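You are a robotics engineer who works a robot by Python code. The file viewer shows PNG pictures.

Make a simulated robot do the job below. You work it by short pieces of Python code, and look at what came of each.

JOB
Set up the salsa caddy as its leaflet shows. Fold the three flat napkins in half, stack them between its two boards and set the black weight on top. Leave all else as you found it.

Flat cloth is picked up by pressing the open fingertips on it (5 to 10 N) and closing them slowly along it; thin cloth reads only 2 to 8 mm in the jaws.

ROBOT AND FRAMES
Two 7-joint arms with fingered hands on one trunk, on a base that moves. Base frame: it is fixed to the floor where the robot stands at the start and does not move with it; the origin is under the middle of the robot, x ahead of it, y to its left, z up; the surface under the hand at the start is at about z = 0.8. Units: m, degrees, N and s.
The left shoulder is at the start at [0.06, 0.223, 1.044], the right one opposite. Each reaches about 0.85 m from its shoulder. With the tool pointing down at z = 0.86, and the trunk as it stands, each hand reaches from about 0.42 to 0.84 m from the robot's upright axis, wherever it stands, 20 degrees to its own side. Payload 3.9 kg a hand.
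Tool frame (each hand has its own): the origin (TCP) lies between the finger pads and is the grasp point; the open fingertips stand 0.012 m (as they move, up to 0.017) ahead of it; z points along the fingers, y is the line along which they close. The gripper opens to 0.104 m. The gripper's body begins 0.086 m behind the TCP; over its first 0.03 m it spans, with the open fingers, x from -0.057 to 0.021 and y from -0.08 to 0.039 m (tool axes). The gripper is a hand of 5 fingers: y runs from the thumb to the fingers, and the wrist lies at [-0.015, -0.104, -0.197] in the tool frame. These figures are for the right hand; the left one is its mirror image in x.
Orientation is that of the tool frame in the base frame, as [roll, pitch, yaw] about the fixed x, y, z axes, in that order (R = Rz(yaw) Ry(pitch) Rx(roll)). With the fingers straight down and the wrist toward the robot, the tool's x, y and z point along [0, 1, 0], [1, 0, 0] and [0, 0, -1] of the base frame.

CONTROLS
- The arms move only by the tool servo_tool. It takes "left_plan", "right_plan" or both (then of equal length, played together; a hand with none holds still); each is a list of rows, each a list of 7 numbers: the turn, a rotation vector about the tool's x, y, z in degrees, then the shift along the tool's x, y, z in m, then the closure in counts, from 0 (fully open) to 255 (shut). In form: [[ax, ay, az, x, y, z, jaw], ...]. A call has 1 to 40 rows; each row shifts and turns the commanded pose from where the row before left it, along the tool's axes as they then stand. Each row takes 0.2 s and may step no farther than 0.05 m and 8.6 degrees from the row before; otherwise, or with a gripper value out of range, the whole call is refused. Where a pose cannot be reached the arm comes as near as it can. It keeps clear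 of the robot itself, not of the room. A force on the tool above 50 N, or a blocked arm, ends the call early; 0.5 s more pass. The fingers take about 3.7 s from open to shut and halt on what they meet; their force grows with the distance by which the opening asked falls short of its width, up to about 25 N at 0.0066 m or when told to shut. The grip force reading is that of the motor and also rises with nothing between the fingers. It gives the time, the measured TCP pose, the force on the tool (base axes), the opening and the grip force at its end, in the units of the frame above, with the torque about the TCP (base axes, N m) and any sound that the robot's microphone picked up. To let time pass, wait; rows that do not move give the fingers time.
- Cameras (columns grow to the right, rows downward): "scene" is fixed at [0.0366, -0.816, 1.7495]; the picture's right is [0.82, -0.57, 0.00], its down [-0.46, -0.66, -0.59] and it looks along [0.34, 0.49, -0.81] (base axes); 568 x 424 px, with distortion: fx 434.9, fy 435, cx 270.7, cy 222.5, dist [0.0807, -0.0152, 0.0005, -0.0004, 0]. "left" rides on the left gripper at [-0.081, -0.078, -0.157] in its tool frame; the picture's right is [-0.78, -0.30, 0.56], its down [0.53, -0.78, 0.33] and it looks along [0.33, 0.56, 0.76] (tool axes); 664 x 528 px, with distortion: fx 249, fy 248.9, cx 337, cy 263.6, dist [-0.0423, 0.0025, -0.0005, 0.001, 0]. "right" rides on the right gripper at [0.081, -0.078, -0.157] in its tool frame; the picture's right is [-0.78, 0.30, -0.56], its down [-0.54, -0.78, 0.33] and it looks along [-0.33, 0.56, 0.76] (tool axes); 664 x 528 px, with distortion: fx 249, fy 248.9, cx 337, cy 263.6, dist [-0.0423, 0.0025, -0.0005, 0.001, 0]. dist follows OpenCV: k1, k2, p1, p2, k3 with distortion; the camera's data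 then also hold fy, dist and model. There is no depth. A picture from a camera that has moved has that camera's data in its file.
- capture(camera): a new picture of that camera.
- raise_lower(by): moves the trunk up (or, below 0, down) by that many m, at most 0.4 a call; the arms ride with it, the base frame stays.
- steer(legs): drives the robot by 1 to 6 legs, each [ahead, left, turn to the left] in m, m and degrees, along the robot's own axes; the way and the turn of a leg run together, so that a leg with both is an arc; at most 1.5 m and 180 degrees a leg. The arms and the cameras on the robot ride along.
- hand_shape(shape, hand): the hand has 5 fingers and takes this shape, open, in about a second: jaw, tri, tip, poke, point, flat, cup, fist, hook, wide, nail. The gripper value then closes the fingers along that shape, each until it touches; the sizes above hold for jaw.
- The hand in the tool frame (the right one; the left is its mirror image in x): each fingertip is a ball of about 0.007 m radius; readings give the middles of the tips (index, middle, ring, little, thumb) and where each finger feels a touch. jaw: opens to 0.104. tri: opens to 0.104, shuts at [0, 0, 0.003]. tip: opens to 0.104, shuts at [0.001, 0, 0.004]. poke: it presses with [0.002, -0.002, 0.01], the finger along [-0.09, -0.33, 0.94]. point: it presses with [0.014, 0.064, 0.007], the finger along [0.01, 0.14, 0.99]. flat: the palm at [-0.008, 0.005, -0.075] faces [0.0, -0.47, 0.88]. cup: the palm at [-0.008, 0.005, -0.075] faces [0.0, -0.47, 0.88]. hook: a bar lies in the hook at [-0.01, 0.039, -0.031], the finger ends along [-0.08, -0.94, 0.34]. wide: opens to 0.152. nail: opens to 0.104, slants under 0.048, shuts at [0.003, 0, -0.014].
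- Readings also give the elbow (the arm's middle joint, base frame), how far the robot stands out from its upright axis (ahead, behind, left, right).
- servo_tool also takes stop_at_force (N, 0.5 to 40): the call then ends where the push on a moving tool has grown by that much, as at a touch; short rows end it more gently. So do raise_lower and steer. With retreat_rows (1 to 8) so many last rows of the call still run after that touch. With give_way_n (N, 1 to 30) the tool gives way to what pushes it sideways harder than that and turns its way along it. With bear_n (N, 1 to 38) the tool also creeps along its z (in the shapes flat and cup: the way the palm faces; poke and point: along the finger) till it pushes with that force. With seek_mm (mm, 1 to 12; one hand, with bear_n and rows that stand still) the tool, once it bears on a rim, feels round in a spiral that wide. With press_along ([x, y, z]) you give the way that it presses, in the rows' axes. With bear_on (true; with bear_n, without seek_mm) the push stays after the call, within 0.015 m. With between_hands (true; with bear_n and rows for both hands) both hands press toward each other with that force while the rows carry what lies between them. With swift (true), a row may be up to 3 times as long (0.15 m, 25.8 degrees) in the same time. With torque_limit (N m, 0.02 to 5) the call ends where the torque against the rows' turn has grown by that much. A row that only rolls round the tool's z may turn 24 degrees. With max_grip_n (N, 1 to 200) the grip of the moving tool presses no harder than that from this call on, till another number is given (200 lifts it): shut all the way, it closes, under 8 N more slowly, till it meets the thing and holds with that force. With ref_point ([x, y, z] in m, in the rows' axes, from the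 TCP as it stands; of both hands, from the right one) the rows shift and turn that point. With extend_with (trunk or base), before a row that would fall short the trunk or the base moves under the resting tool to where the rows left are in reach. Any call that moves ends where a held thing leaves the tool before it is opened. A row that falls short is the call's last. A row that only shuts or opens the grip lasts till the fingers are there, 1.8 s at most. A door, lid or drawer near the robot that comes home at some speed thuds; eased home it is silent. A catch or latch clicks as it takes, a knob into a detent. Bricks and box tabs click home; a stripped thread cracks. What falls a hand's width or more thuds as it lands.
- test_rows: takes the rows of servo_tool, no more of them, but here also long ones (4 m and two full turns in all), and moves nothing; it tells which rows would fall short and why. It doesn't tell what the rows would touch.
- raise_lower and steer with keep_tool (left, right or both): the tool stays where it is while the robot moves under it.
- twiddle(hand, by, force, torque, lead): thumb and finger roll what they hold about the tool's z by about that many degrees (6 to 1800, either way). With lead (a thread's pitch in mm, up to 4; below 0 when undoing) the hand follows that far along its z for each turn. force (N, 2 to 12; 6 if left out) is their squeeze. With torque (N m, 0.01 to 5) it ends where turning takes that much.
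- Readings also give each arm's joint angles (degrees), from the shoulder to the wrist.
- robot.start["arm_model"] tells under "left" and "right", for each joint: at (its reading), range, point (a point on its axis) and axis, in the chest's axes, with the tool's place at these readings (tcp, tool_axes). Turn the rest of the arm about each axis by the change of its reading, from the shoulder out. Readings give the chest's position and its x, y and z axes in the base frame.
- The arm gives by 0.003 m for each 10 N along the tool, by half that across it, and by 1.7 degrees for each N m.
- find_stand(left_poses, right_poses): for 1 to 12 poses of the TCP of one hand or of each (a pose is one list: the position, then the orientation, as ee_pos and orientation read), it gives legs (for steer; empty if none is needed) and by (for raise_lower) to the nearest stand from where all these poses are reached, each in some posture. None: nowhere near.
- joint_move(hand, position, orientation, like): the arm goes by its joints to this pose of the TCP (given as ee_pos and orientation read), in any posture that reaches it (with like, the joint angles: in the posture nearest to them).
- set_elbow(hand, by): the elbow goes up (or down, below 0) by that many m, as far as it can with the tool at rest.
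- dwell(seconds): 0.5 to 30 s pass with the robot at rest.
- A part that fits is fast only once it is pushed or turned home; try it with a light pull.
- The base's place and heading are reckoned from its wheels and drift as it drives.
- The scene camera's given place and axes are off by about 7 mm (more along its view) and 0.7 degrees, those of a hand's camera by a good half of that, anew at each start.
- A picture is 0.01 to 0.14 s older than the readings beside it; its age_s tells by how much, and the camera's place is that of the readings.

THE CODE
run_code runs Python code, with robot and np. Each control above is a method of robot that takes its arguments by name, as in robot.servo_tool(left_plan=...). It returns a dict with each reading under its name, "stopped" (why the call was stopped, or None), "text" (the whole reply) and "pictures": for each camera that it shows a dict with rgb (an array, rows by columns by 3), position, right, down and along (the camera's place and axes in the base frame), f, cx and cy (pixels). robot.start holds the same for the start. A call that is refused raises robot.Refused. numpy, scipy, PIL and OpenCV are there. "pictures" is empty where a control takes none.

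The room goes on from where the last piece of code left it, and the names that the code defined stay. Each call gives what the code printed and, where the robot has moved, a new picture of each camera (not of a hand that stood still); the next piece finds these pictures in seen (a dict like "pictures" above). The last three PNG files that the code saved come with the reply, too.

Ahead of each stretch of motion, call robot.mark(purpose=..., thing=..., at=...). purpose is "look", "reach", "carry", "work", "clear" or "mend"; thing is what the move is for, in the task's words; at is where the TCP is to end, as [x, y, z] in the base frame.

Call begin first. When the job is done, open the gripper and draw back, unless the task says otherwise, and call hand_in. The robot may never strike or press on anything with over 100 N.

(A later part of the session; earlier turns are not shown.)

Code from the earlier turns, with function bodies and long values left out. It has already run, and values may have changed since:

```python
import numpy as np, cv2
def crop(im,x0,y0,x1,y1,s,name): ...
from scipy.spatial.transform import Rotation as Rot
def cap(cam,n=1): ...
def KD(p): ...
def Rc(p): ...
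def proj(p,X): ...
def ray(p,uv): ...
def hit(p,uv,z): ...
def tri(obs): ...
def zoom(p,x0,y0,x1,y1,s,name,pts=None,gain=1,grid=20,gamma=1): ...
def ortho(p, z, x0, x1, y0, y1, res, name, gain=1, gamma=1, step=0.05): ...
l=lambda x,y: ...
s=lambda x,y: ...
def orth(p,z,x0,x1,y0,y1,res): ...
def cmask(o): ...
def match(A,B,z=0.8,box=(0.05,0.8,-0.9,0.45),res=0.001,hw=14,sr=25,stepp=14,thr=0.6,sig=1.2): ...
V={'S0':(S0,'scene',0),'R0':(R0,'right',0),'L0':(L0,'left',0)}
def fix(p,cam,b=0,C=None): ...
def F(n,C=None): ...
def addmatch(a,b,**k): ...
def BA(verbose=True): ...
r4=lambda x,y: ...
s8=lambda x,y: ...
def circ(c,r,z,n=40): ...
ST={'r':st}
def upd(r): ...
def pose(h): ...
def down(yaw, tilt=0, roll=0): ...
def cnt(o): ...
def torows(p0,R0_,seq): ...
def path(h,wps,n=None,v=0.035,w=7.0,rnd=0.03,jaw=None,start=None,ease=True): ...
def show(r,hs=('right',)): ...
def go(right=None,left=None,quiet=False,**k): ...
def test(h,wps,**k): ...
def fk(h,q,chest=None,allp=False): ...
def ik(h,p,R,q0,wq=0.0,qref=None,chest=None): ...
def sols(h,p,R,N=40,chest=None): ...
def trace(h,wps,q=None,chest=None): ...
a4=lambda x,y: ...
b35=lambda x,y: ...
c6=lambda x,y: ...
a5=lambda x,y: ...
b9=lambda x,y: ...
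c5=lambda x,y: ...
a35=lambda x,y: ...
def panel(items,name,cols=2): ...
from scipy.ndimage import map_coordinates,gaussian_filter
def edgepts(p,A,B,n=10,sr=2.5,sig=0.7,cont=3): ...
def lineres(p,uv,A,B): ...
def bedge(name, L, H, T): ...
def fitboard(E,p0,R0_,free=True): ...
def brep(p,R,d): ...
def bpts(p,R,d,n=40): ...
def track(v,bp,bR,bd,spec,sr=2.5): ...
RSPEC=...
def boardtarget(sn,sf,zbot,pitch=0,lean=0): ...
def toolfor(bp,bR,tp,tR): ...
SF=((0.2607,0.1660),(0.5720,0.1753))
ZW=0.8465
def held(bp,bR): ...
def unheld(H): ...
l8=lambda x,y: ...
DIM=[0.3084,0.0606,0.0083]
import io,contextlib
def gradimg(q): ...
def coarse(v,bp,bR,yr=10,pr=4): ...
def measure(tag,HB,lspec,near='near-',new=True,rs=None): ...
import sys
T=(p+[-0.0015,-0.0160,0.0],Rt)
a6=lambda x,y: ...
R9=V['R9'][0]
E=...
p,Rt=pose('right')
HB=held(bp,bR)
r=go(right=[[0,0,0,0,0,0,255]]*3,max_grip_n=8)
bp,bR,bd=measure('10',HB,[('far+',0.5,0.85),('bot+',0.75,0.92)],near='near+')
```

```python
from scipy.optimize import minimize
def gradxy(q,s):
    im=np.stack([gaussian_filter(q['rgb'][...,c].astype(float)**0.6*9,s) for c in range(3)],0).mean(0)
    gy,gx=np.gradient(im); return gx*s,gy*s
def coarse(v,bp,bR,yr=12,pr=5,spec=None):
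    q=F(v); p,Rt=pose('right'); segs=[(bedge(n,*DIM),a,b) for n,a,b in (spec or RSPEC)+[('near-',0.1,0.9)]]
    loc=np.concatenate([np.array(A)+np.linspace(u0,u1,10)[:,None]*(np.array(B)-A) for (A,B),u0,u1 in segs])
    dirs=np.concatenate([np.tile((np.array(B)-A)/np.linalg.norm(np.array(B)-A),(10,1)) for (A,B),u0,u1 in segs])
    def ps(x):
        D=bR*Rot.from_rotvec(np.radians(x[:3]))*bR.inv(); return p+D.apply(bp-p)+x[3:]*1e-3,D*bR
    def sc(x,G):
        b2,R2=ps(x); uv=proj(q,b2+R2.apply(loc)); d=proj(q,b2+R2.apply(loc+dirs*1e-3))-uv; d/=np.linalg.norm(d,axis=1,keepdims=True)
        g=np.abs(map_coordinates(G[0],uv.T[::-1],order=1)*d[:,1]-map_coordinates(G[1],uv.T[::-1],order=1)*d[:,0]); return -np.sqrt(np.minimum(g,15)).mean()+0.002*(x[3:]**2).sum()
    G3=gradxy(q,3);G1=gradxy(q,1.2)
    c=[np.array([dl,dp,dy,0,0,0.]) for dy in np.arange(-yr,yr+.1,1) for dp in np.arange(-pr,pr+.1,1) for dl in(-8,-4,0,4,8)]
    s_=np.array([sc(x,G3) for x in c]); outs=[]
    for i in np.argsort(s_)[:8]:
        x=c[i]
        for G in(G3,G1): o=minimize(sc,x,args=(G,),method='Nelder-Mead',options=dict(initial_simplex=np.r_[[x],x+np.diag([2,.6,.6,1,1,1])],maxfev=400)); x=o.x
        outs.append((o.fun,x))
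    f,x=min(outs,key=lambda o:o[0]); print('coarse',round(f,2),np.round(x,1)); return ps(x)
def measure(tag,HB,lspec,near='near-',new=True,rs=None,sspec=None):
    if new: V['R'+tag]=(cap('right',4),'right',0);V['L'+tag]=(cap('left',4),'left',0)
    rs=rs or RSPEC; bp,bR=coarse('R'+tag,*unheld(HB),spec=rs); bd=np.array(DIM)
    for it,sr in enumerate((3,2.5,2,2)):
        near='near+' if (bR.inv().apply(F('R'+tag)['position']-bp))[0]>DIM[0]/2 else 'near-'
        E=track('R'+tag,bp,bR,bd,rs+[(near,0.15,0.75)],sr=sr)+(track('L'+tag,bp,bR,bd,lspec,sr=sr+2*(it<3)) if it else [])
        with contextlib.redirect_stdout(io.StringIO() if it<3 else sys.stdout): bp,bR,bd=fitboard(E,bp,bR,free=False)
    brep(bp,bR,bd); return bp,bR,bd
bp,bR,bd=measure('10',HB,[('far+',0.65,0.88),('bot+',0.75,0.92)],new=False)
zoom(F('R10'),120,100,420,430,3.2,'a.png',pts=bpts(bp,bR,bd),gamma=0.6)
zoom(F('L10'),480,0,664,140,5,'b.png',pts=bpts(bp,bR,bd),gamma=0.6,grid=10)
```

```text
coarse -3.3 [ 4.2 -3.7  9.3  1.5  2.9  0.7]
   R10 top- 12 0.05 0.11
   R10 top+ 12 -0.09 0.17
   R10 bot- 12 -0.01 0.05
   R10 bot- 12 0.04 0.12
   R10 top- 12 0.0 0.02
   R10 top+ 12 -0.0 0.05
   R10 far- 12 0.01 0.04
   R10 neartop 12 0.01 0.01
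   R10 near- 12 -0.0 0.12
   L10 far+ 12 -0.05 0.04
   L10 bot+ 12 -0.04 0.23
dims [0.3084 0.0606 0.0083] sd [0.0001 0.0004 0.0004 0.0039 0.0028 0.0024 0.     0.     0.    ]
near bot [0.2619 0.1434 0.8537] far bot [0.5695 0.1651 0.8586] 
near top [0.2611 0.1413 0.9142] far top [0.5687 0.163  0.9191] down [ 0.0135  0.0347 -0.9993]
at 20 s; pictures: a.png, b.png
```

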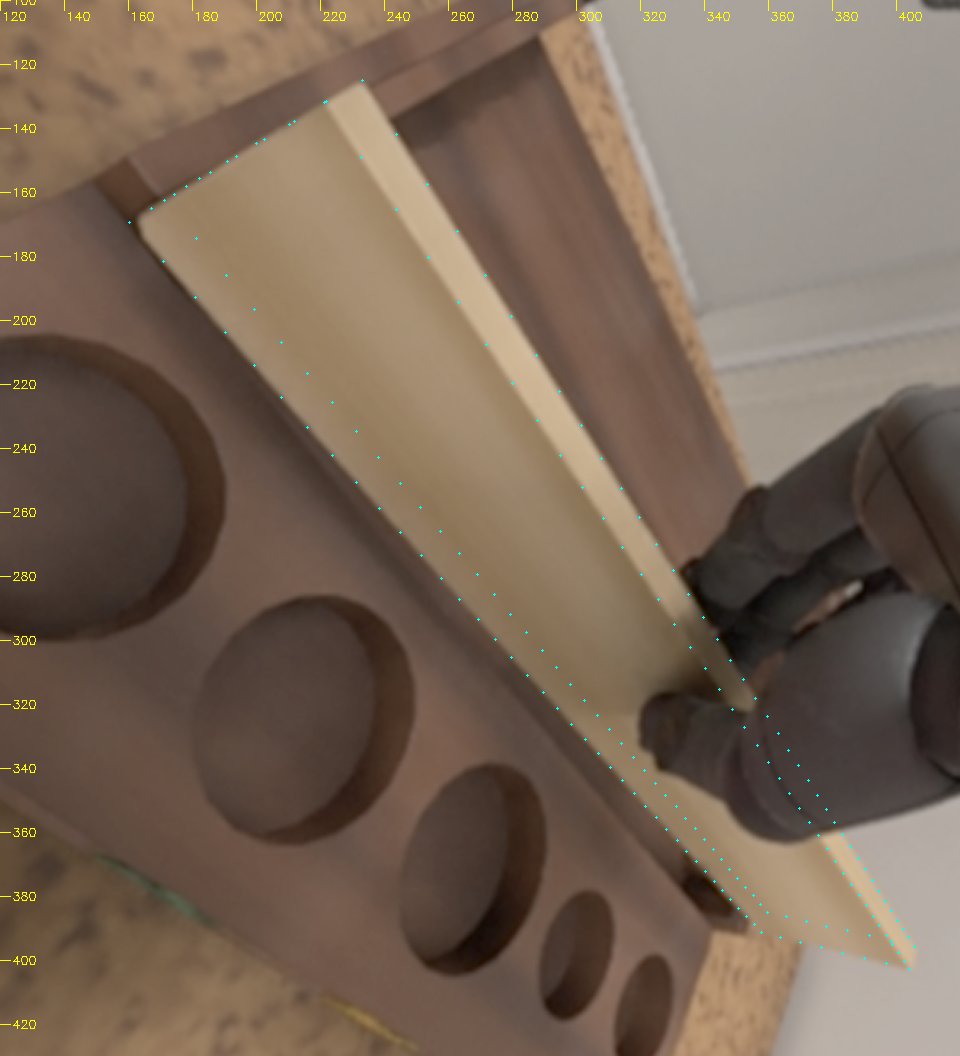

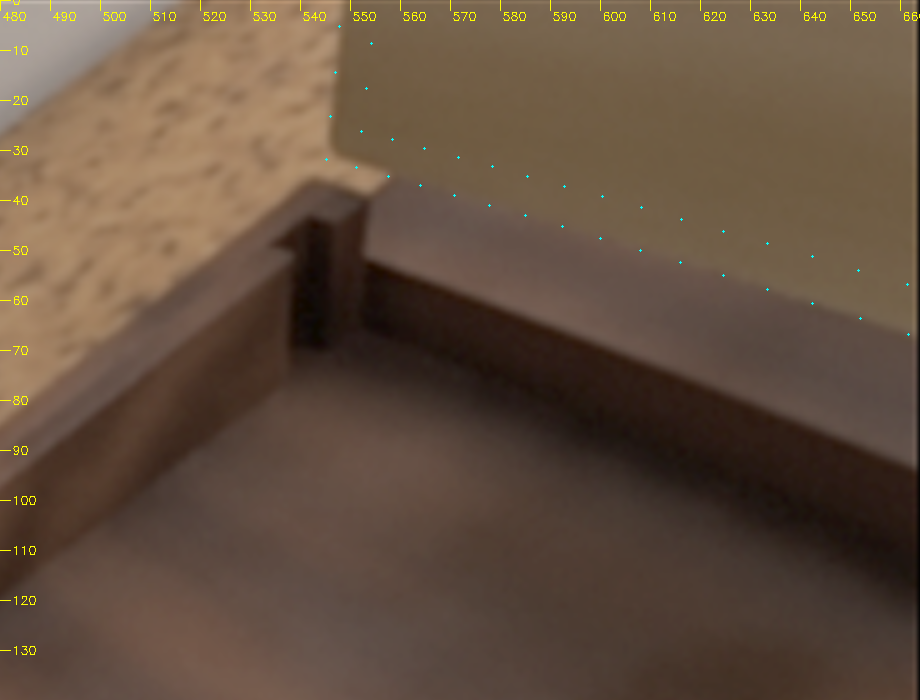

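```python
HB=held(bp,bR)
tp,tR=boardtarget(*SF,ZW+0.006,pitch=-1,lean=0.5); brep(tp,tR,bd); T=toolfor(bp,bR,tp,tR)
robot.mark(purpose='carry',thing='first board',at=T[0].tolist())
r=go(right=path('right',[T],n=5)); print(r['right_fingertips'],T[0],T[1].as_euler('xyz',degrees=True))
bp,bR,bd=measure('11',HB,[('far+',0.4,0.85),('bot+',0.7,0.92)])
zoom(F('R11'),120,100,280,230,6,'a.png',pts=bpts(bp,bR,bd),gamma=0.6,grid=10)
zoom(F('L11'),500,0,620,100,8,'b.png',pts=bpts(bp,bR,bd),gamma=0.6,grid=10)
```

```text
near bot [0.2622 0.1661 0.8498] far bot [0.5705 0.1752 0.8552] 
near top [0.2612 0.1655 0.9104] far top [0.5694 0.1747 0.9158] down [ 0.0172  0.0092 -0.9998]
t 21.7 stopped None
right [0.3995, 0.1728, 0.898] [-179.7, 27.6, -171.6] F [0.4, -0.3, -0.8] T [0.03, 0.07, 0.04] open 0.0025 grip 7.8 
  q [116.1, 6.4, -97.3, 110.1, -111.1, 46.0, -169.3] elb [0.376, -0.24, 1.131]
  | right_touch: [[0.007, 0.0022, 0.0041], [-0.011, 0.0, 0.0038], [-0.027, -0.0015, -0.0008], -, [-0.0009, -0.007, 0.0027]]
  | right joints allow a turn about the tool's z of: [110.0, 0.0]
[[0.007, 0.0072, 0.0034], [-0.011, 0.0057, 0.004], [-0.0281, 0.0036, -0.0009], [-0.0419, 0.0033, -0.0122], [-0.0014, -0.0134, 0.0037]] [0.3995 0.1721 0.8976] [-179.5884   27.3412 -172.0282]
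coarse -3.26 [-0.1  0.5 -0.3 -0.4 -0.  -0.4]
   R11 top- 12 0.04 0.26
   R11 top+ 12 -0.14 0.19
   R11 bot- 12 0.0 0.06
   R11 bot- 12 0.06 0.1
   R11 top- 12 -0.01 0.03
   R11 top+ 12 -0.03 0.03
   R11 far- 12 -0.07 0.07
   R11 neartop 12 -0.01 0.04
   R11 near+ 12 -0.0 0.08
   L11 far+ 12 0.02 0.07
   L11 bot+ 12 -0.07 0.04
dims [0.3084 0.0606 0.0083] sd [0.0001 0.0004 0.0004 0.0038 0.0024 0.0021 0.     0.     0.    ]
near bot [0.2618 0.165  0.8505] far bot [0.5699 0.1785 0.8536] 
near top [0.2612 0.1644 0.9111] far top [0.5693 0.1779 0.9142] down [ 0.0099  0.0099 -0.9999]
at 22 s; pictures: scene, right, a.png, b.png
```

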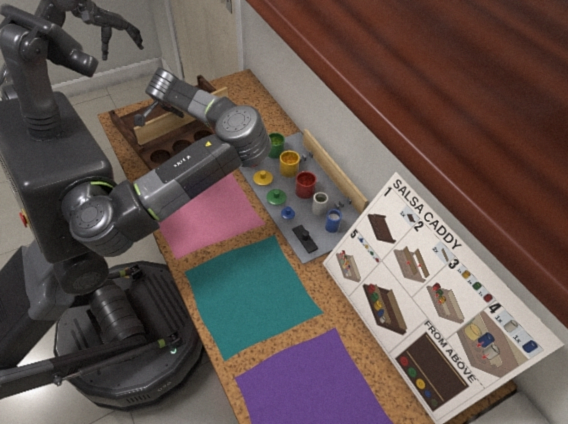

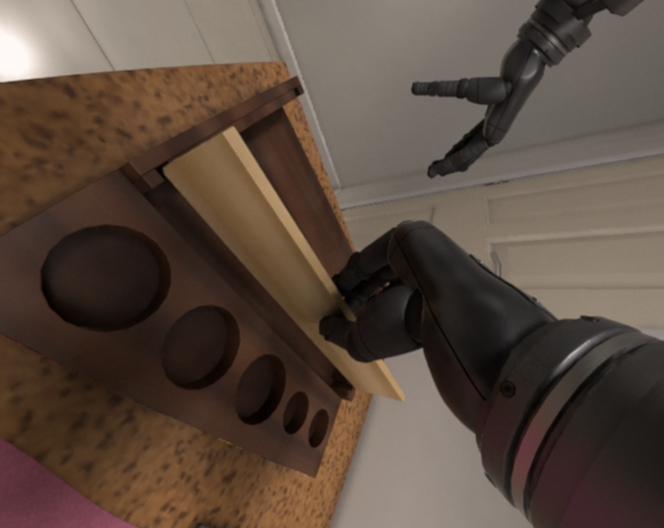

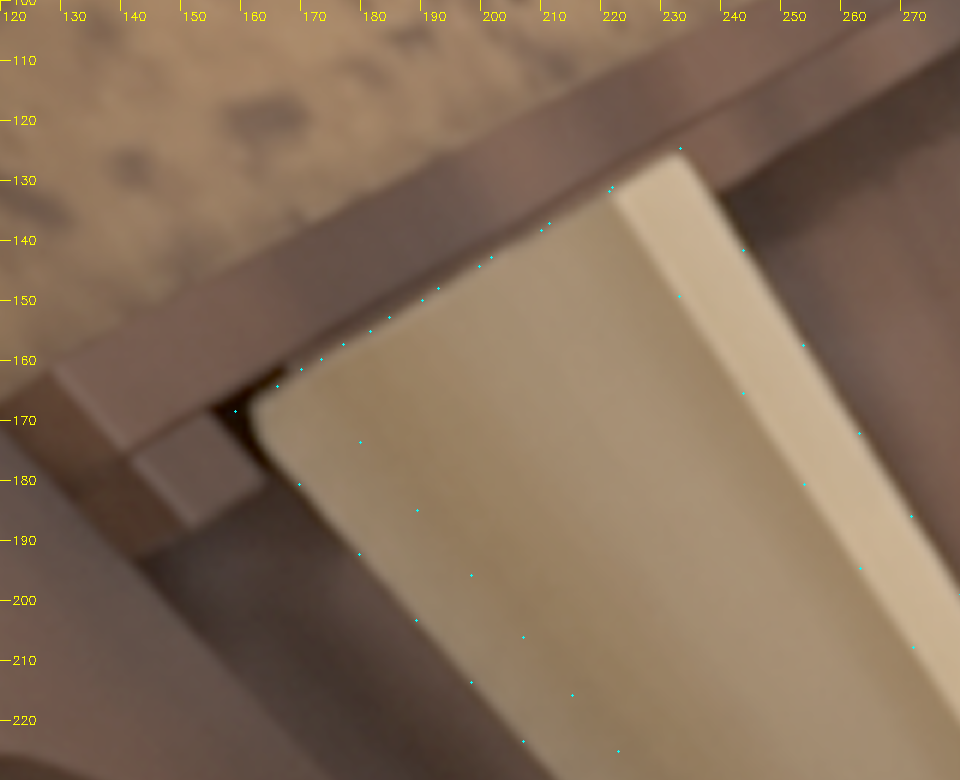

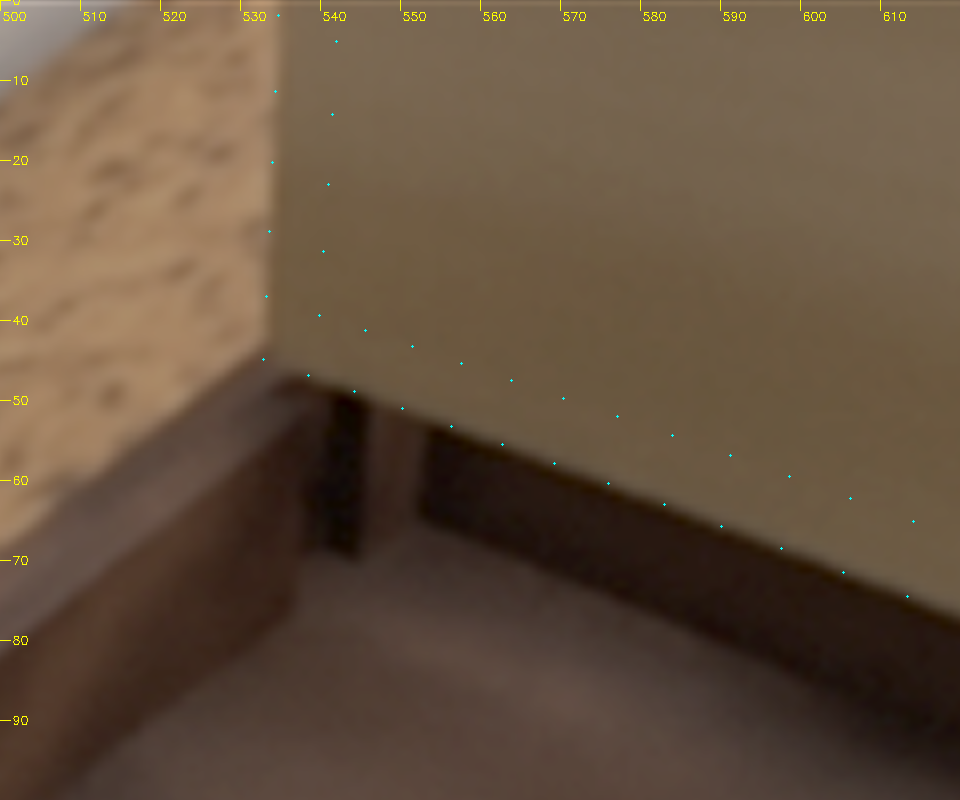

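```python
HB=held(bp,bR)
T1=toolfor(bp,bR,*boardtarget(*SF,ZW+0.004,pitch=-0.7,lean=0.3))
T2=toolfor(bp,bR,*boardtarget(*SF,ZW-0.012,pitch=-0.3,lean=0))
robot.mark(purpose='work',thing='first board',at=T2[0].tolist())
rows=path('right',[T1],n=2,ease=False)+path('right',[T2],n=6,start=T1,ease=False)
r=go(right=rows,stop_at_force=3); print(r['right_fingertips'],T2[0],T2[1].as_euler('xyz',degrees=True))
RS2=[s_ for s_ in RSPEC]
bp,bR,bd=measure('12',HB,[('far+',0.2,0.6),('bot+',0.7,0.9)])
zoom(F('R12'),120,100,280,230,6,'a.png',pts=bpts(bp,bR,bd),gamma=0.6,grid=10)
zoom(F('L12'),500,0,620,100,8,'b.png',pts=bpts(bp,bR,bd),gamma=0.6,grid=10)
```

```text
t 23.3 stopped stopped in row 6 (right hand): the force on the tool changed by as much as was asked; the commanded pose now lies on the row's line, as far along as the tool got
right [0.3998, 0.1719, 0.8933] [-179.2, 27.8, -172.4] F [0.1, -0.3, -0.6] T [0.02, 0.06, 0.03] open 0.0022 grip 8.4 
  q [115.9, 6.0, -97.7, 110.3, -112.6, 46.8, -167.5] elb [0.377, -0.237, 1.13]
  | right_touch: [[0.008, 0.0018, 0.004], [-0.0116, 0.0, 0.0038], [-0.0273, -0.0012, -0.0008], -, [-0.0013, -0.0073, 0.0026]]
  | right joints allow a turn about the tool's z of: [110.0, 0.0]
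  | stopped in row 6 (right hand): the force on the tool changed by as much as was asked; the commanded pose now lies on the row's line, as far along as the tool got
[[0.007, 0.0072, 0.0034], [-0.011, 0.0057, 0.004], [-0.0281, 0.0036, -0.0009], [-0.0419, 0.0033, -0.0122], [-0.0007, -0.013, 0.0026]] [0.4002 0.1724 0.8805] [-179.1285   27.2539 -172.1374]
coarse -3.24 [ 0.2  0.4  0.5 -0.4  1.7 -1.8]
   R12 top- 12 0.07 0.13
   R12 top+ 12 -0.14 0.13
   R12 bot- 12 0.03 0.06
   R12 bot- 12 0.02 0.09
   R12 top- 12 -0.02 0.04
   R12 top+ 12 -0.01 0.05
   R12 far- 12 -0.11 0.14
   R12 neartop 12 -0.02 0.03
   R12 near+ 12 -0.0 0.1
   L12 far+ 8 0.02 0.06
   L12 bot+ 12 -0.1 0.03
dims [0.3084 0.0606 0.0083] sd [0.0001 0.0004 0.0003 0.0038 0.0024 0.002  0.     0.     0.    ]
near bot [0.2615 0.167  0.8471] far bot [0.5698 0.1742 0.8475] 
near top [0.2614 0.1665 0.9077] far top [0.5697 0.1738 0.9081] down [ 0.0009  0.0072 -1.    ]
at 23 s; pictures: scene, right, a.png, b.png
```

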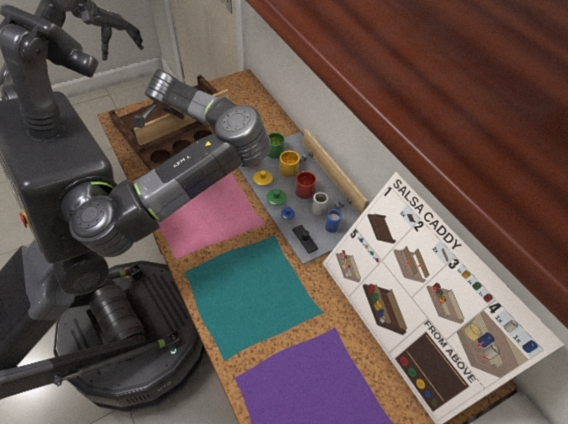

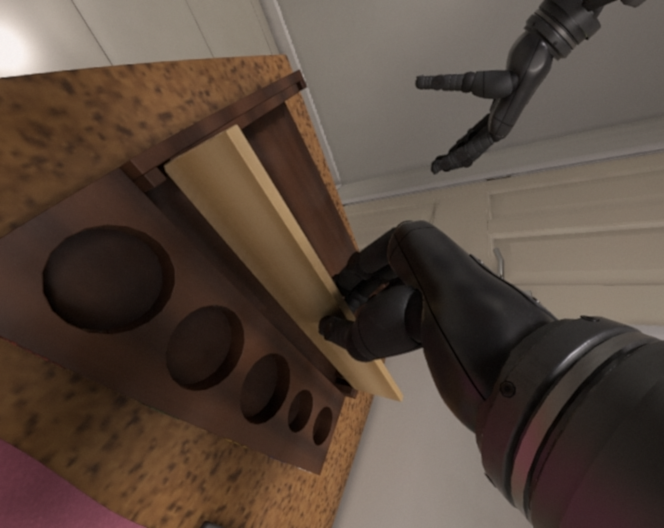

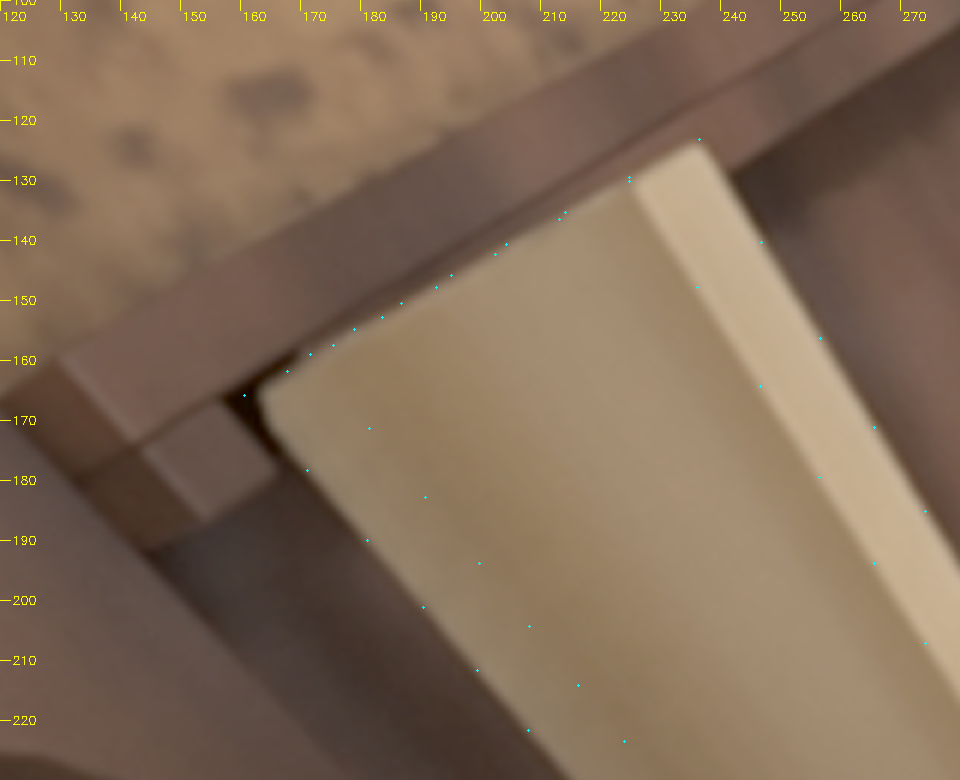

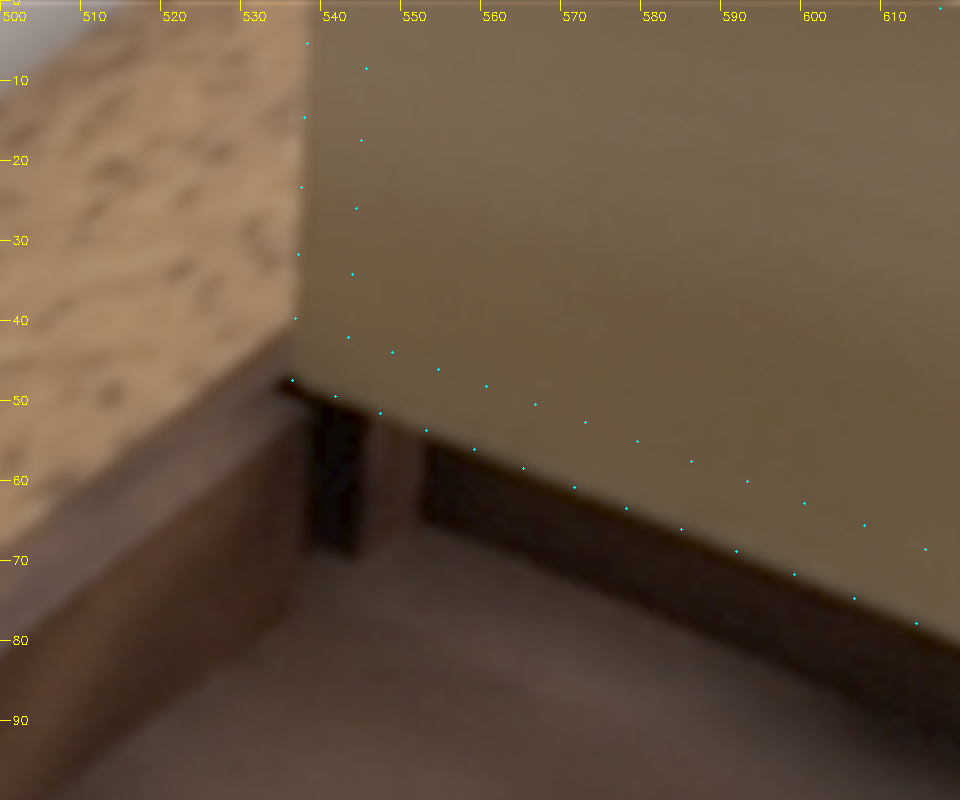

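```python
HB=held(bp,bR)
T1=toolfor(bp,bR,*boardtarget(*SF,ZW+0.002,pitch=-0.2,lean=0.2))
T2=toolfor(bp,bR,*boardtarget(*SF,ZW-0.012,pitch=0,lean=0))
rows=path('right',[T1],n=1,ease=False)+[[0,0,0,0,0,0,255]]+path('right',[T2],n=6,start=T1,ease=False)
r=go(right=rows,stop_at_force=3); print(r['right_fingertips'],T2[0],T2[1].as_euler('xyz',degrees=True))
bp,bR,bd=measure('13',HB,[('far+',0.2,0.6),('bot+',0.7,0.9)])
zoom(F('R13'),120,100,280,230,6,'a.png',pts=bpts(bp,bR,bd),gamma=0.6,grid=10)
zoom(F('L13'),500,0,620,100,8,'b.png',pts=bpts(bp,bR,bd),gamma=0.6,grid=10)
```

```text
t 24.8 stopped stopped in row 5 (right hand): the force on the tool changed by as much as was asked; the commanded pose now lies on the row's line, as far along as the tool got
right [0.401, 0.1723, 0.8935] [-179.2, 27.7, -172.4] F [0.6, -0.4, -0.2] T [0.03, 0.08, 0.05] open 0.0022 grip 8.1 
  q [115.9, 5.9, -97.7, 110.0, -112.3, 46.7, -167.9] elb [0.377, -0.237, 1.13]
  | right_touch: [[0.0063, 0.0017, 0.004], [-0.0102, 0.0002, 0.0047], [-0.0263, -0.0027, -0.0013], -, [0.0005, -0.0069, 0.0032]]
  | right joints allow a turn about the tool's z of: [110.0, 0.0]
  | stopped in row 5 (right hand): the force on the tool changed by as much as was asked; the commanded pose now lies on the row's line, as far along as the tool got
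[[0.007, 0.0072, 0.0034], [-0.011, 0.0057, 0.004], [-0.0281, 0.0036, -0.0009], [-0.0419, 0.0033, -0.0122], [0.0, -0.0119, 0.0029]] [0.4006 0.1722 0.8805] [-178.7438   27.6935 -171.8198]
coarse -3.23 [-0.4 -0.2  0.4 -0.5  0.2 -0.2]
   R13 top- 12 0.03 0.21
   R13 top+ 12 -0.11 0.13
   R13 bot- 12 0.02 0.06
   R13 bot- 12 0.04 0.08
   R13 top- 12 -0.0 0.02
   R13 top+ 12 -0.03 0.03
   R13 far- 12 -0.11 0.08
   R13 neartop 12 -0.01 0.02
   R13 near+ 12 0.01 0.08
   L13 far+ 8 0.03 0.07
   L13 bot+ 12 -0.09 0.02
dims [0.3084 0.0606 0.0083] sd [0.0001 0.0004 0.0003 0.0038 0.0024 0.002  0.     0.     0.    ]
near bot [0.2623 0.1685 0.8473] far bot [0.5706 0.1741 0.8475] 
near top [0.2622 0.1677 0.9079] far top [0.5706 0.1732 0.9081] down [ 0.0004  0.0143 -0.9999]
at 25 s; pictures: scene, a.png, b.png
```

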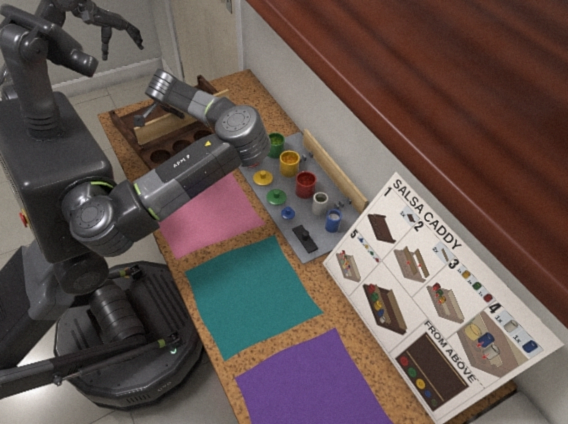

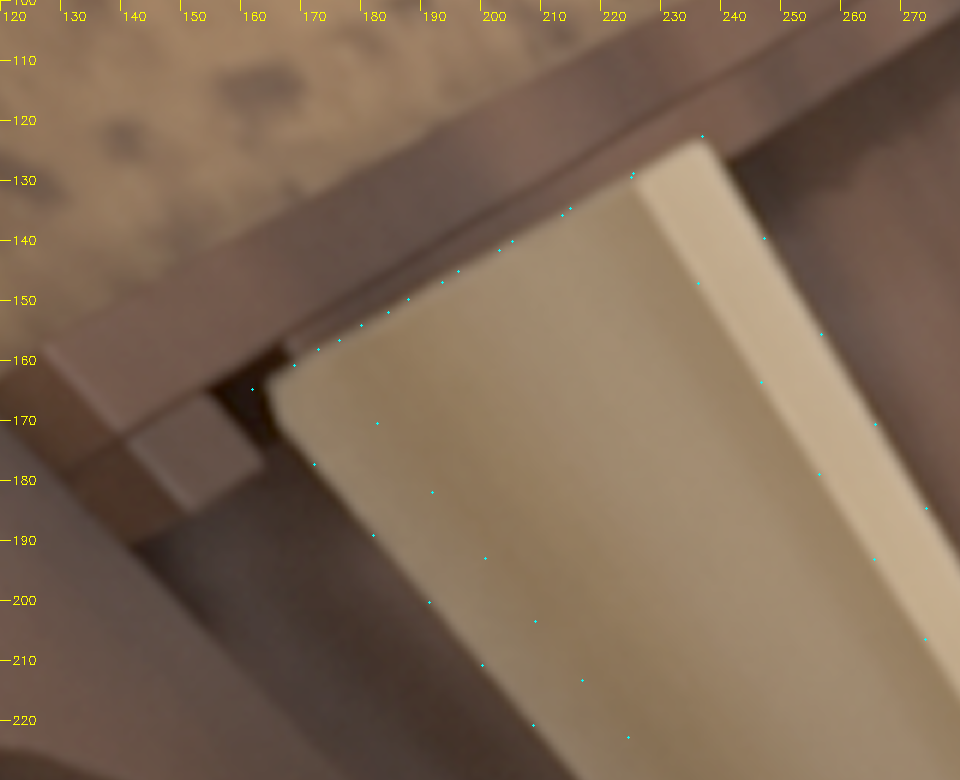

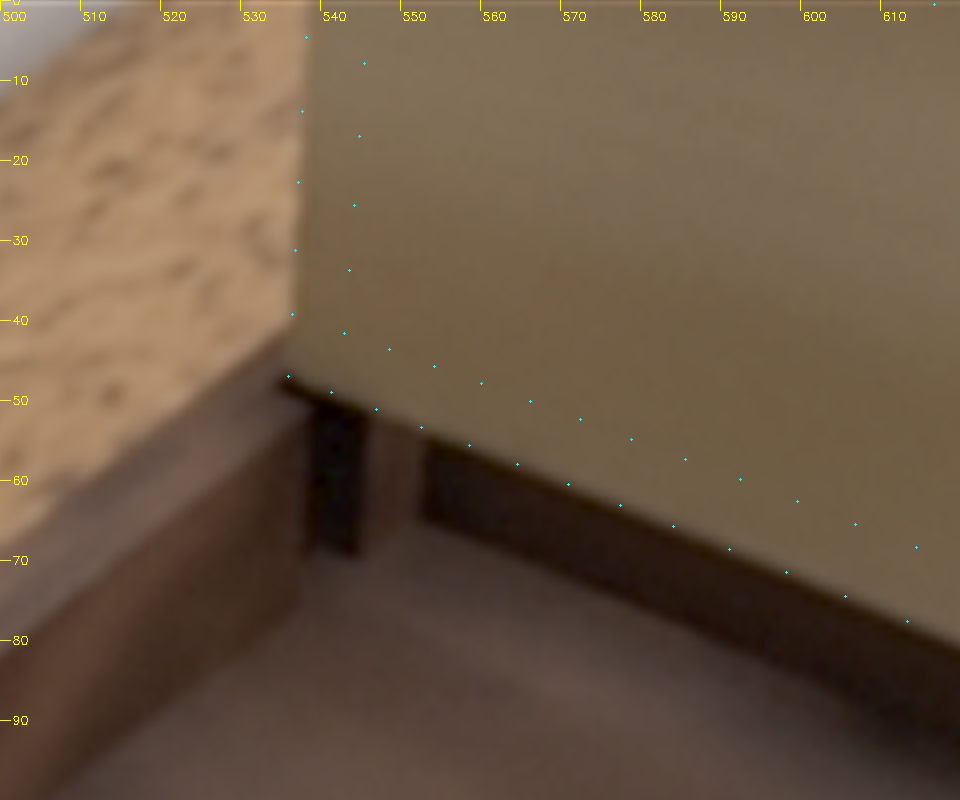

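```python
HB=held(bp,bR); Lh=DIM[0]/2
def endtarget(S_,pitch,zend,lean=0,end='near'):
    # board pose with the chosen end's bottom at height zend
    dz=Lh*np.sin(np.radians(pitch))*(-1 if end=='near' else 1)
    return boardtarget(*S_,zend+dz,pitch=pitch,lean=lean)
tp,tR=endtarget(SF,-2.5,ZW+0.0025,0.5); brep(tp,tR,bd)
T1=toolfor(bp,bR,tp+[0.0005,0,0],tR)
r=go(right=path('right',[T1],n=3))
bp,bR,bd=measure('14',HB,[('far+',0.5,0.85),('bot+',0.7,0.9)])
```

```text
near bot [0.2624 0.1661 0.849 ] far bot [0.5703 0.1752 0.8625] 
near top [0.2597 0.1655 0.9095] far top [0.5677 0.1746 0.923 ] down [ 0.0433  0.01   -0.999 ]
t 25.9 stopped None
right [0.3984, 0.1714, 0.9012] [-178.2, 29.8, -171.2] F [0.5, -0.3, -0.9] T [0.02, 0.08, 0.05] open 0.0019 grip 7.8 
  q [117.2, 5.7, -97.4, 111.1, -113.1, 47.7, -167.7] elb [0.375, -0.236, 1.137]
  | right_touch: [[0.0064, 0.0012, 0.0037], [-0.0102, 0.0004, 0.0045], [-0.027, -0.0016, -0.0011], -, [-0.0007, -0.0076, 0.0033]]
  | right joints allow a turn about the tool's z of: [110.0, 0.0]
coarse -3.25 [-0.7  0.1 -0.2 -0.1 -0.8  0.9]
   R14 top- 12 -0.1 0.59
   R14 top+ 12 -0.07 0.09
   R14 bot- 12 0.0 0.04
   R14 bot- 12 0.05 0.13
   R14 top- 12 0.02 0.02
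   R14 top+ 12 0.03 0.03
   R14 far- 12 -0.03 0.06
   R14 neartop 12 -0.03 0.03
   R14 near+ 12 -0.0 0.09
   L14 far+ 12 0.13 0.05
   L14 bot+ 8 -0.06 0.37
dims [0.3084 0.0606 0.0083] sd [0.0001 0.0004 0.0004 0.0038 0.0024 0.0021 0.     0.     0.    ]
near bot [0.2618 0.1655 0.8495] far bot [0.5698 0.1749 0.8623] 
near top [0.2593 0.165  0.91  ] far top [0.5673 0.1743 0.9228] down [ 0.0412  0.0093 -0.9991]
at 26 s; pictures: scene, right
```

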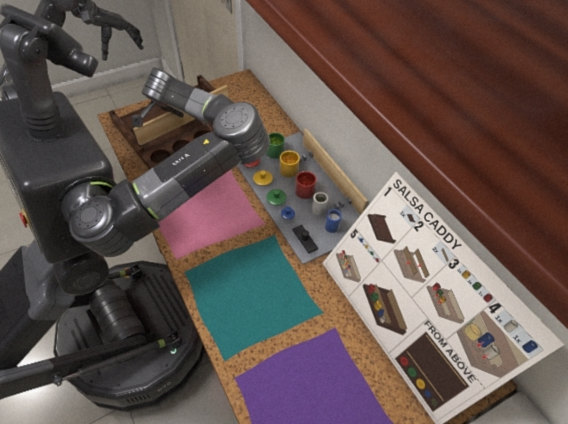

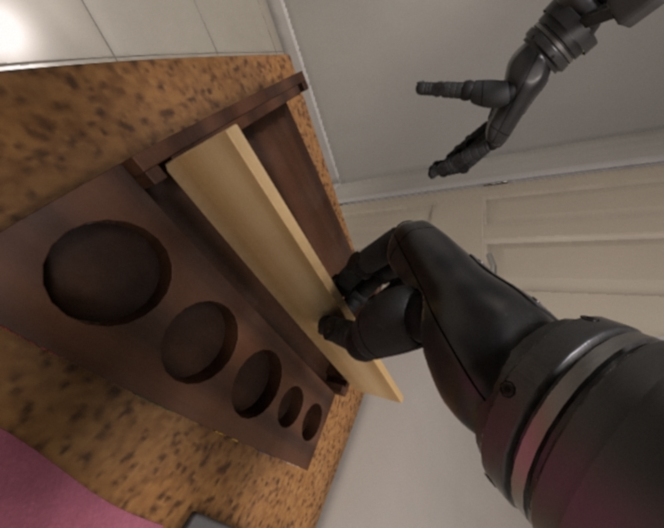

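```python
HB=held(bp,bR); p,Rt=pose('right')
seq=[(p+np.array(d)*1e-3,Rt,255) for d in [(0.6,0.4,-1.5),(0.8,0.4,-3),(0.8,0.2,-4.5),(0.8,0.4,-6),(0.8,0.4,-9),(0.8,0.4,-12)]]
r=go(right=torows(p,Rt,seq),stop_at_force=3)
bp,bR,bd=measure('15',HB,[('far+',0.3,0.85),('bot+',0.7,0.9)])
zoom(F('R15'),120,100,280,230,6,'a.png',pts=bpts(bp,bR,bd),gamma=0.6,grid=10)
```

```text
t 27.5 stopped None
right [0.3994, 0.1713, 0.8887] [-178.2, 29.7, -171.2] F [0.2, -0.2, -0.7] T [0.01, 0.06, 0.03] open 0.0019 grip 7.9 
  q [115.8, 5.5, -98.4, 111.2, -115.4, 47.4, -166.7] elb [0.377, -0.235, 1.129]
  | right_touch: [[0.007, 0.0018, 0.004], [-0.0096, 0.0, 0.0037], [-0.027, -0.0022, -0.0006], -, [0.0002, -0.0068, 0.0032]]
  | right joints allow a turn about the tool's z of: [110.0, 0.0]
coarse -3.23 [-0.5  0.1  0.1  0.1 -0.7  0.7]
   R15 top- 12 -0.11 0.58
   R15 top+ 12 -0.1 0.11
   R15 bot- 12 0.03 0.05
   R15 bot- 12 0.02 0.12
   R15 top- 12 0.01 0.03
   R15 top+ 12 -0.01 0.03
   R15 far- 12 -0.13 0.06
   R15 neartop 12 -0.01 0.02
   R15 near+ 12 0.03 0.09
   L15 far+ 12 0.08 0.05
   L15 bot+ 12 -0.09 0.02
dims [0.3084 0.0606 0.0083] sd [0.0001 0.0004 0.0004 0.0038 0.0024 0.0021 0.     0.     0.    ]
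near bot [0.2628 0.1656 0.8369] far bot [0.5709 0.1743 0.8493] 
near top [0.2604 0.1652 0.8974] far top [0.5684 0.1739 0.9098] down [ 0.04    0.0065 -0.9992]
at 27 s; pictures: scene, right, a.png
```

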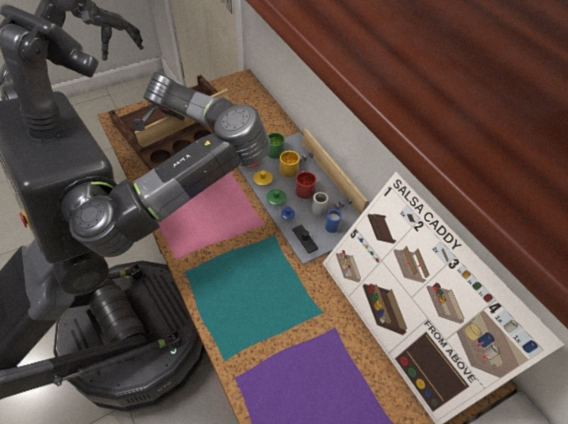

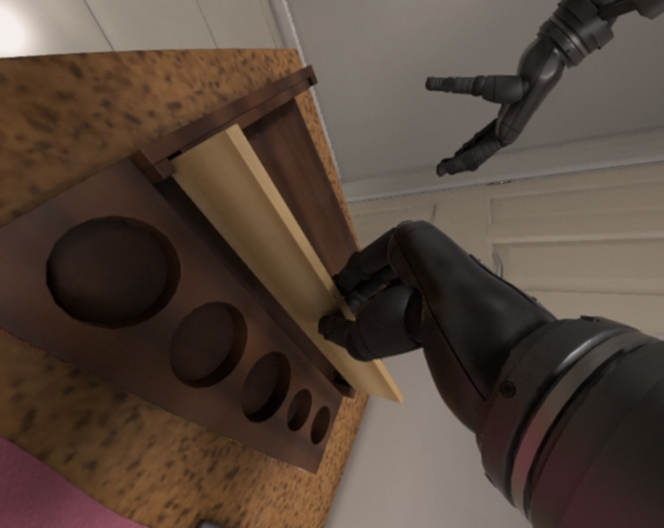

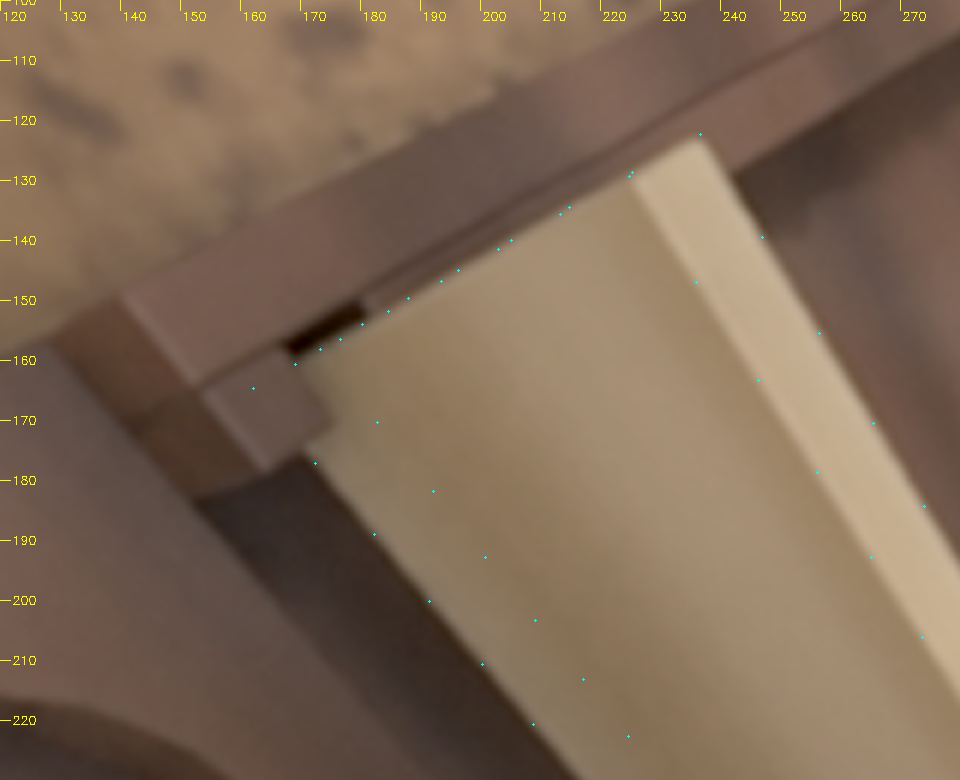

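```python
HB=held(bp,bR); p,Rt=pose('right')
seq=[(p+np.array(d)*1e-3,Rt,255) for d in [(-0.5,0.8,-0.5),(-0.6,0.8,-2),(-0.6,0.9,-3.5),(-0.6,1.3,-5),(-0.6,0.9,-7),(-0.6,0.7,-10)]]
r=go(right=torows(p,Rt,seq),stop_at_force=3)
bp,bR,bd=measure('16',HB,[('far+',0.2,0.7),('bot+',0.7,0.9)])
zoom(F('L16'),500,0,620,100,8,'b.png',pts=bpts(bp,bR,bd),gamma=0.6,grid=10)
```

```text
t 29.1 stopped None
right [0.3987, 0.1724, 0.8788] [-178.2, 29.7, -171.2] F [0.3, -0.3, -0.6] T [0.0, 0.08, 0.05] open 0.0028 grip 8.2 
  q [114.7, 5.1, -99.2, 111.3, -117.3, 47.2, -165.7] elb [0.379, -0.233, 1.123]
  | right_touch: [[0.0068, 0.0015, 0.0038], [-0.0099, -0.0001, 0.0031], [-0.0264, -0.0024, -0.001], -, [0.0, -0.0069, 0.0028]]
  | right joints allow a turn about the tool's z of: [90.0, 0.0]
coarse -3.17 [-0.4  0.8 -0.1  0.1  0.2  0.4]
   R16 top- 12 -0.09 0.48
   R16 top+ 12 -0.11 0.09
   R16 bot- 12 0.04 0.04
   R16 bot- 12 -0.02 0.06
   R16 top- 12 0.06 0.03
   R16 top+ 12 0.02 0.03
   R16 far- 12 -0.03 0.09
   R16 neartop 12 -0.02 0.06
   R16 near+ 12 -0.03 0.17
   L16 far+ 12 0.05 0.28
   L16 bot+ 12 -0.04 0.02
dims [0.3084 0.0606 0.0083] sd [0.0001 0.0004 0.0004 0.0038 0.0024 0.0021 0.     0.     0.    ]
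near bot [0.2613 0.1665 0.8294] far bot [0.5695 0.1762 0.8372] 
near top [0.2598 0.166  0.89  ] far top [0.568  0.1757 0.8978] down [ 0.025   0.0079 -0.9997]
at 29 s; pictures: scene, right, b.png
```

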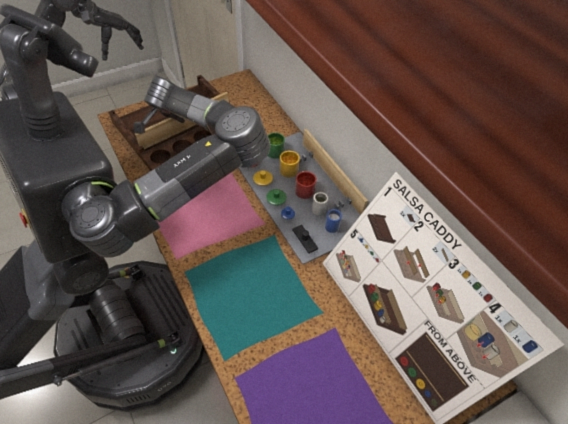

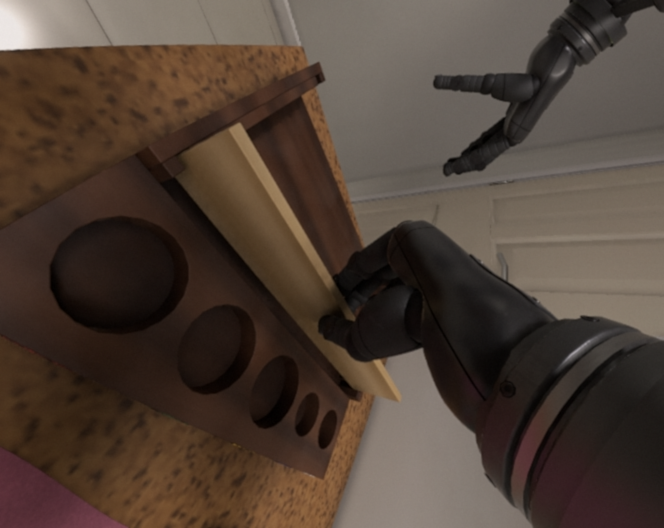

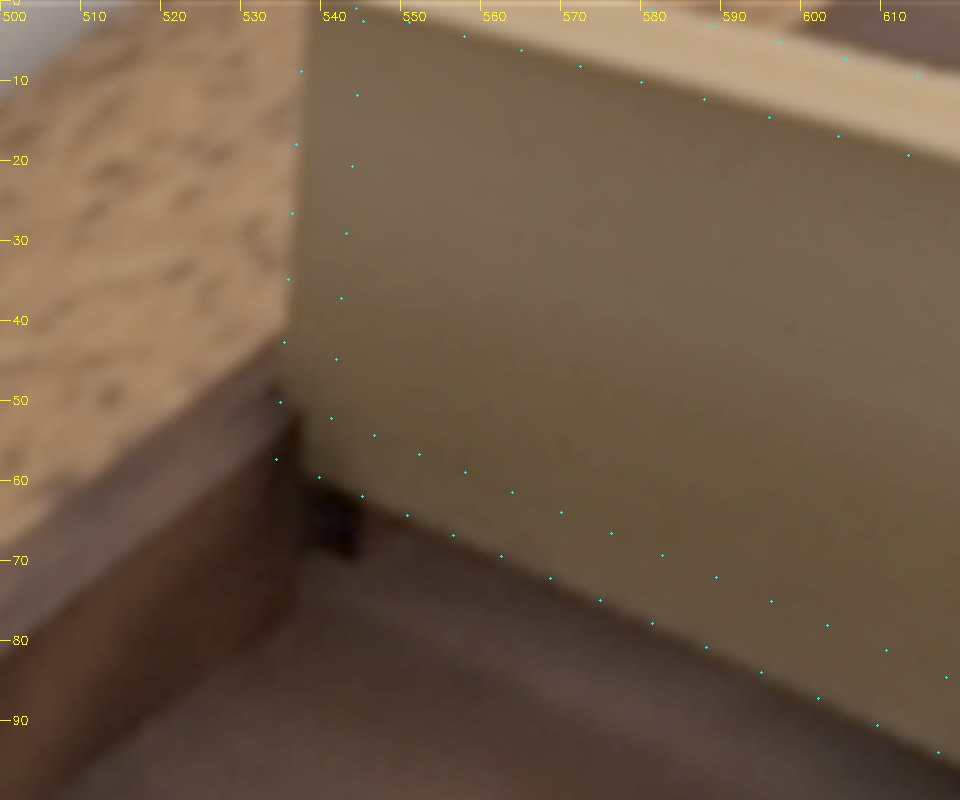

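```python
HB=held(bp,bR)
T2=toolfor(bp,bR,*boardtarget(*SF,0.812,pitch=0,lean=0.3))
robot.mark(purpose='work',thing='first board',at=T2[0].tolist())
r=go(right=path('right',[T2],n=6,ease=False),stop_at_force=5)
bp,bR,bd=measure('17',HB,[('far+',0.1,0.45),('bot+',0.7,0.9),('top+',0.7,0.95)])
zoom(F('L17'),500,0,620,100,8,'b.png',pts=bpts(bp,bR,bd),gamma=0.6,grid=10)
```

```text
t 30.6 stopped None
right [0.4013, 0.1722, 0.8599] [-178.1, 28.9, -171.1] F [0.1, -0.1, 3.0] T [0.01, 0.07, 0.05] open 0.0028 grip 7.8 
  q [112.5, 4.9, -100.8, 110.4, -119.0, 46.1, -165.8] elb [0.382, -0.231, 1.11]
  | right_touch: [[0.0072, 0.0027, 0.0029], [-0.0092, 0.0001, 0.0045], [-0.0273, -0.0023, -0.0019], -, [-0.0003, -0.0072, 0.0033]]
  | right joints allow a turn about the tool's z of: [90.0, 0.0]
coarse -2.85 [ 0.6  1.2 -0.3 -0.8 -1.2  1.6]
   R17 top- 12 -0.15 0.44
   R17 top+ 12 -0.09 0.1
   R17 bot- 12 0.08 0.1
   R17 bot- 12 0.02 0.56
   R17 top- 12 0.07 0.04
   R17 top+ 12 -0.01 0.09
   R17 far- 12 0.07 0.29
   R17 neartop 12 -0.12 0.07
   R17 near+ 11 -0.15 0.12
   L17 far+ 10 0.06 0.26
   L17 bot+ 12 -0.36 0.09
   L17 top+ 12 0.26 0.11
dims [0.3084 0.0606 0.0083] sd [0.0001 0.0003 0.0003 0.0033 0.0022 0.0019 0.     0.     0.    ]
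near bot [0.2623 0.1647 0.8158] far bot [0.5705 0.1749 0.8146] 
near top [0.2625 0.1649 0.8764] far top [0.5707 0.1752 0.8752] down [-0.0038 -0.0036 -1.    ]
at 31 s; pictures: scene, right, b.png
```

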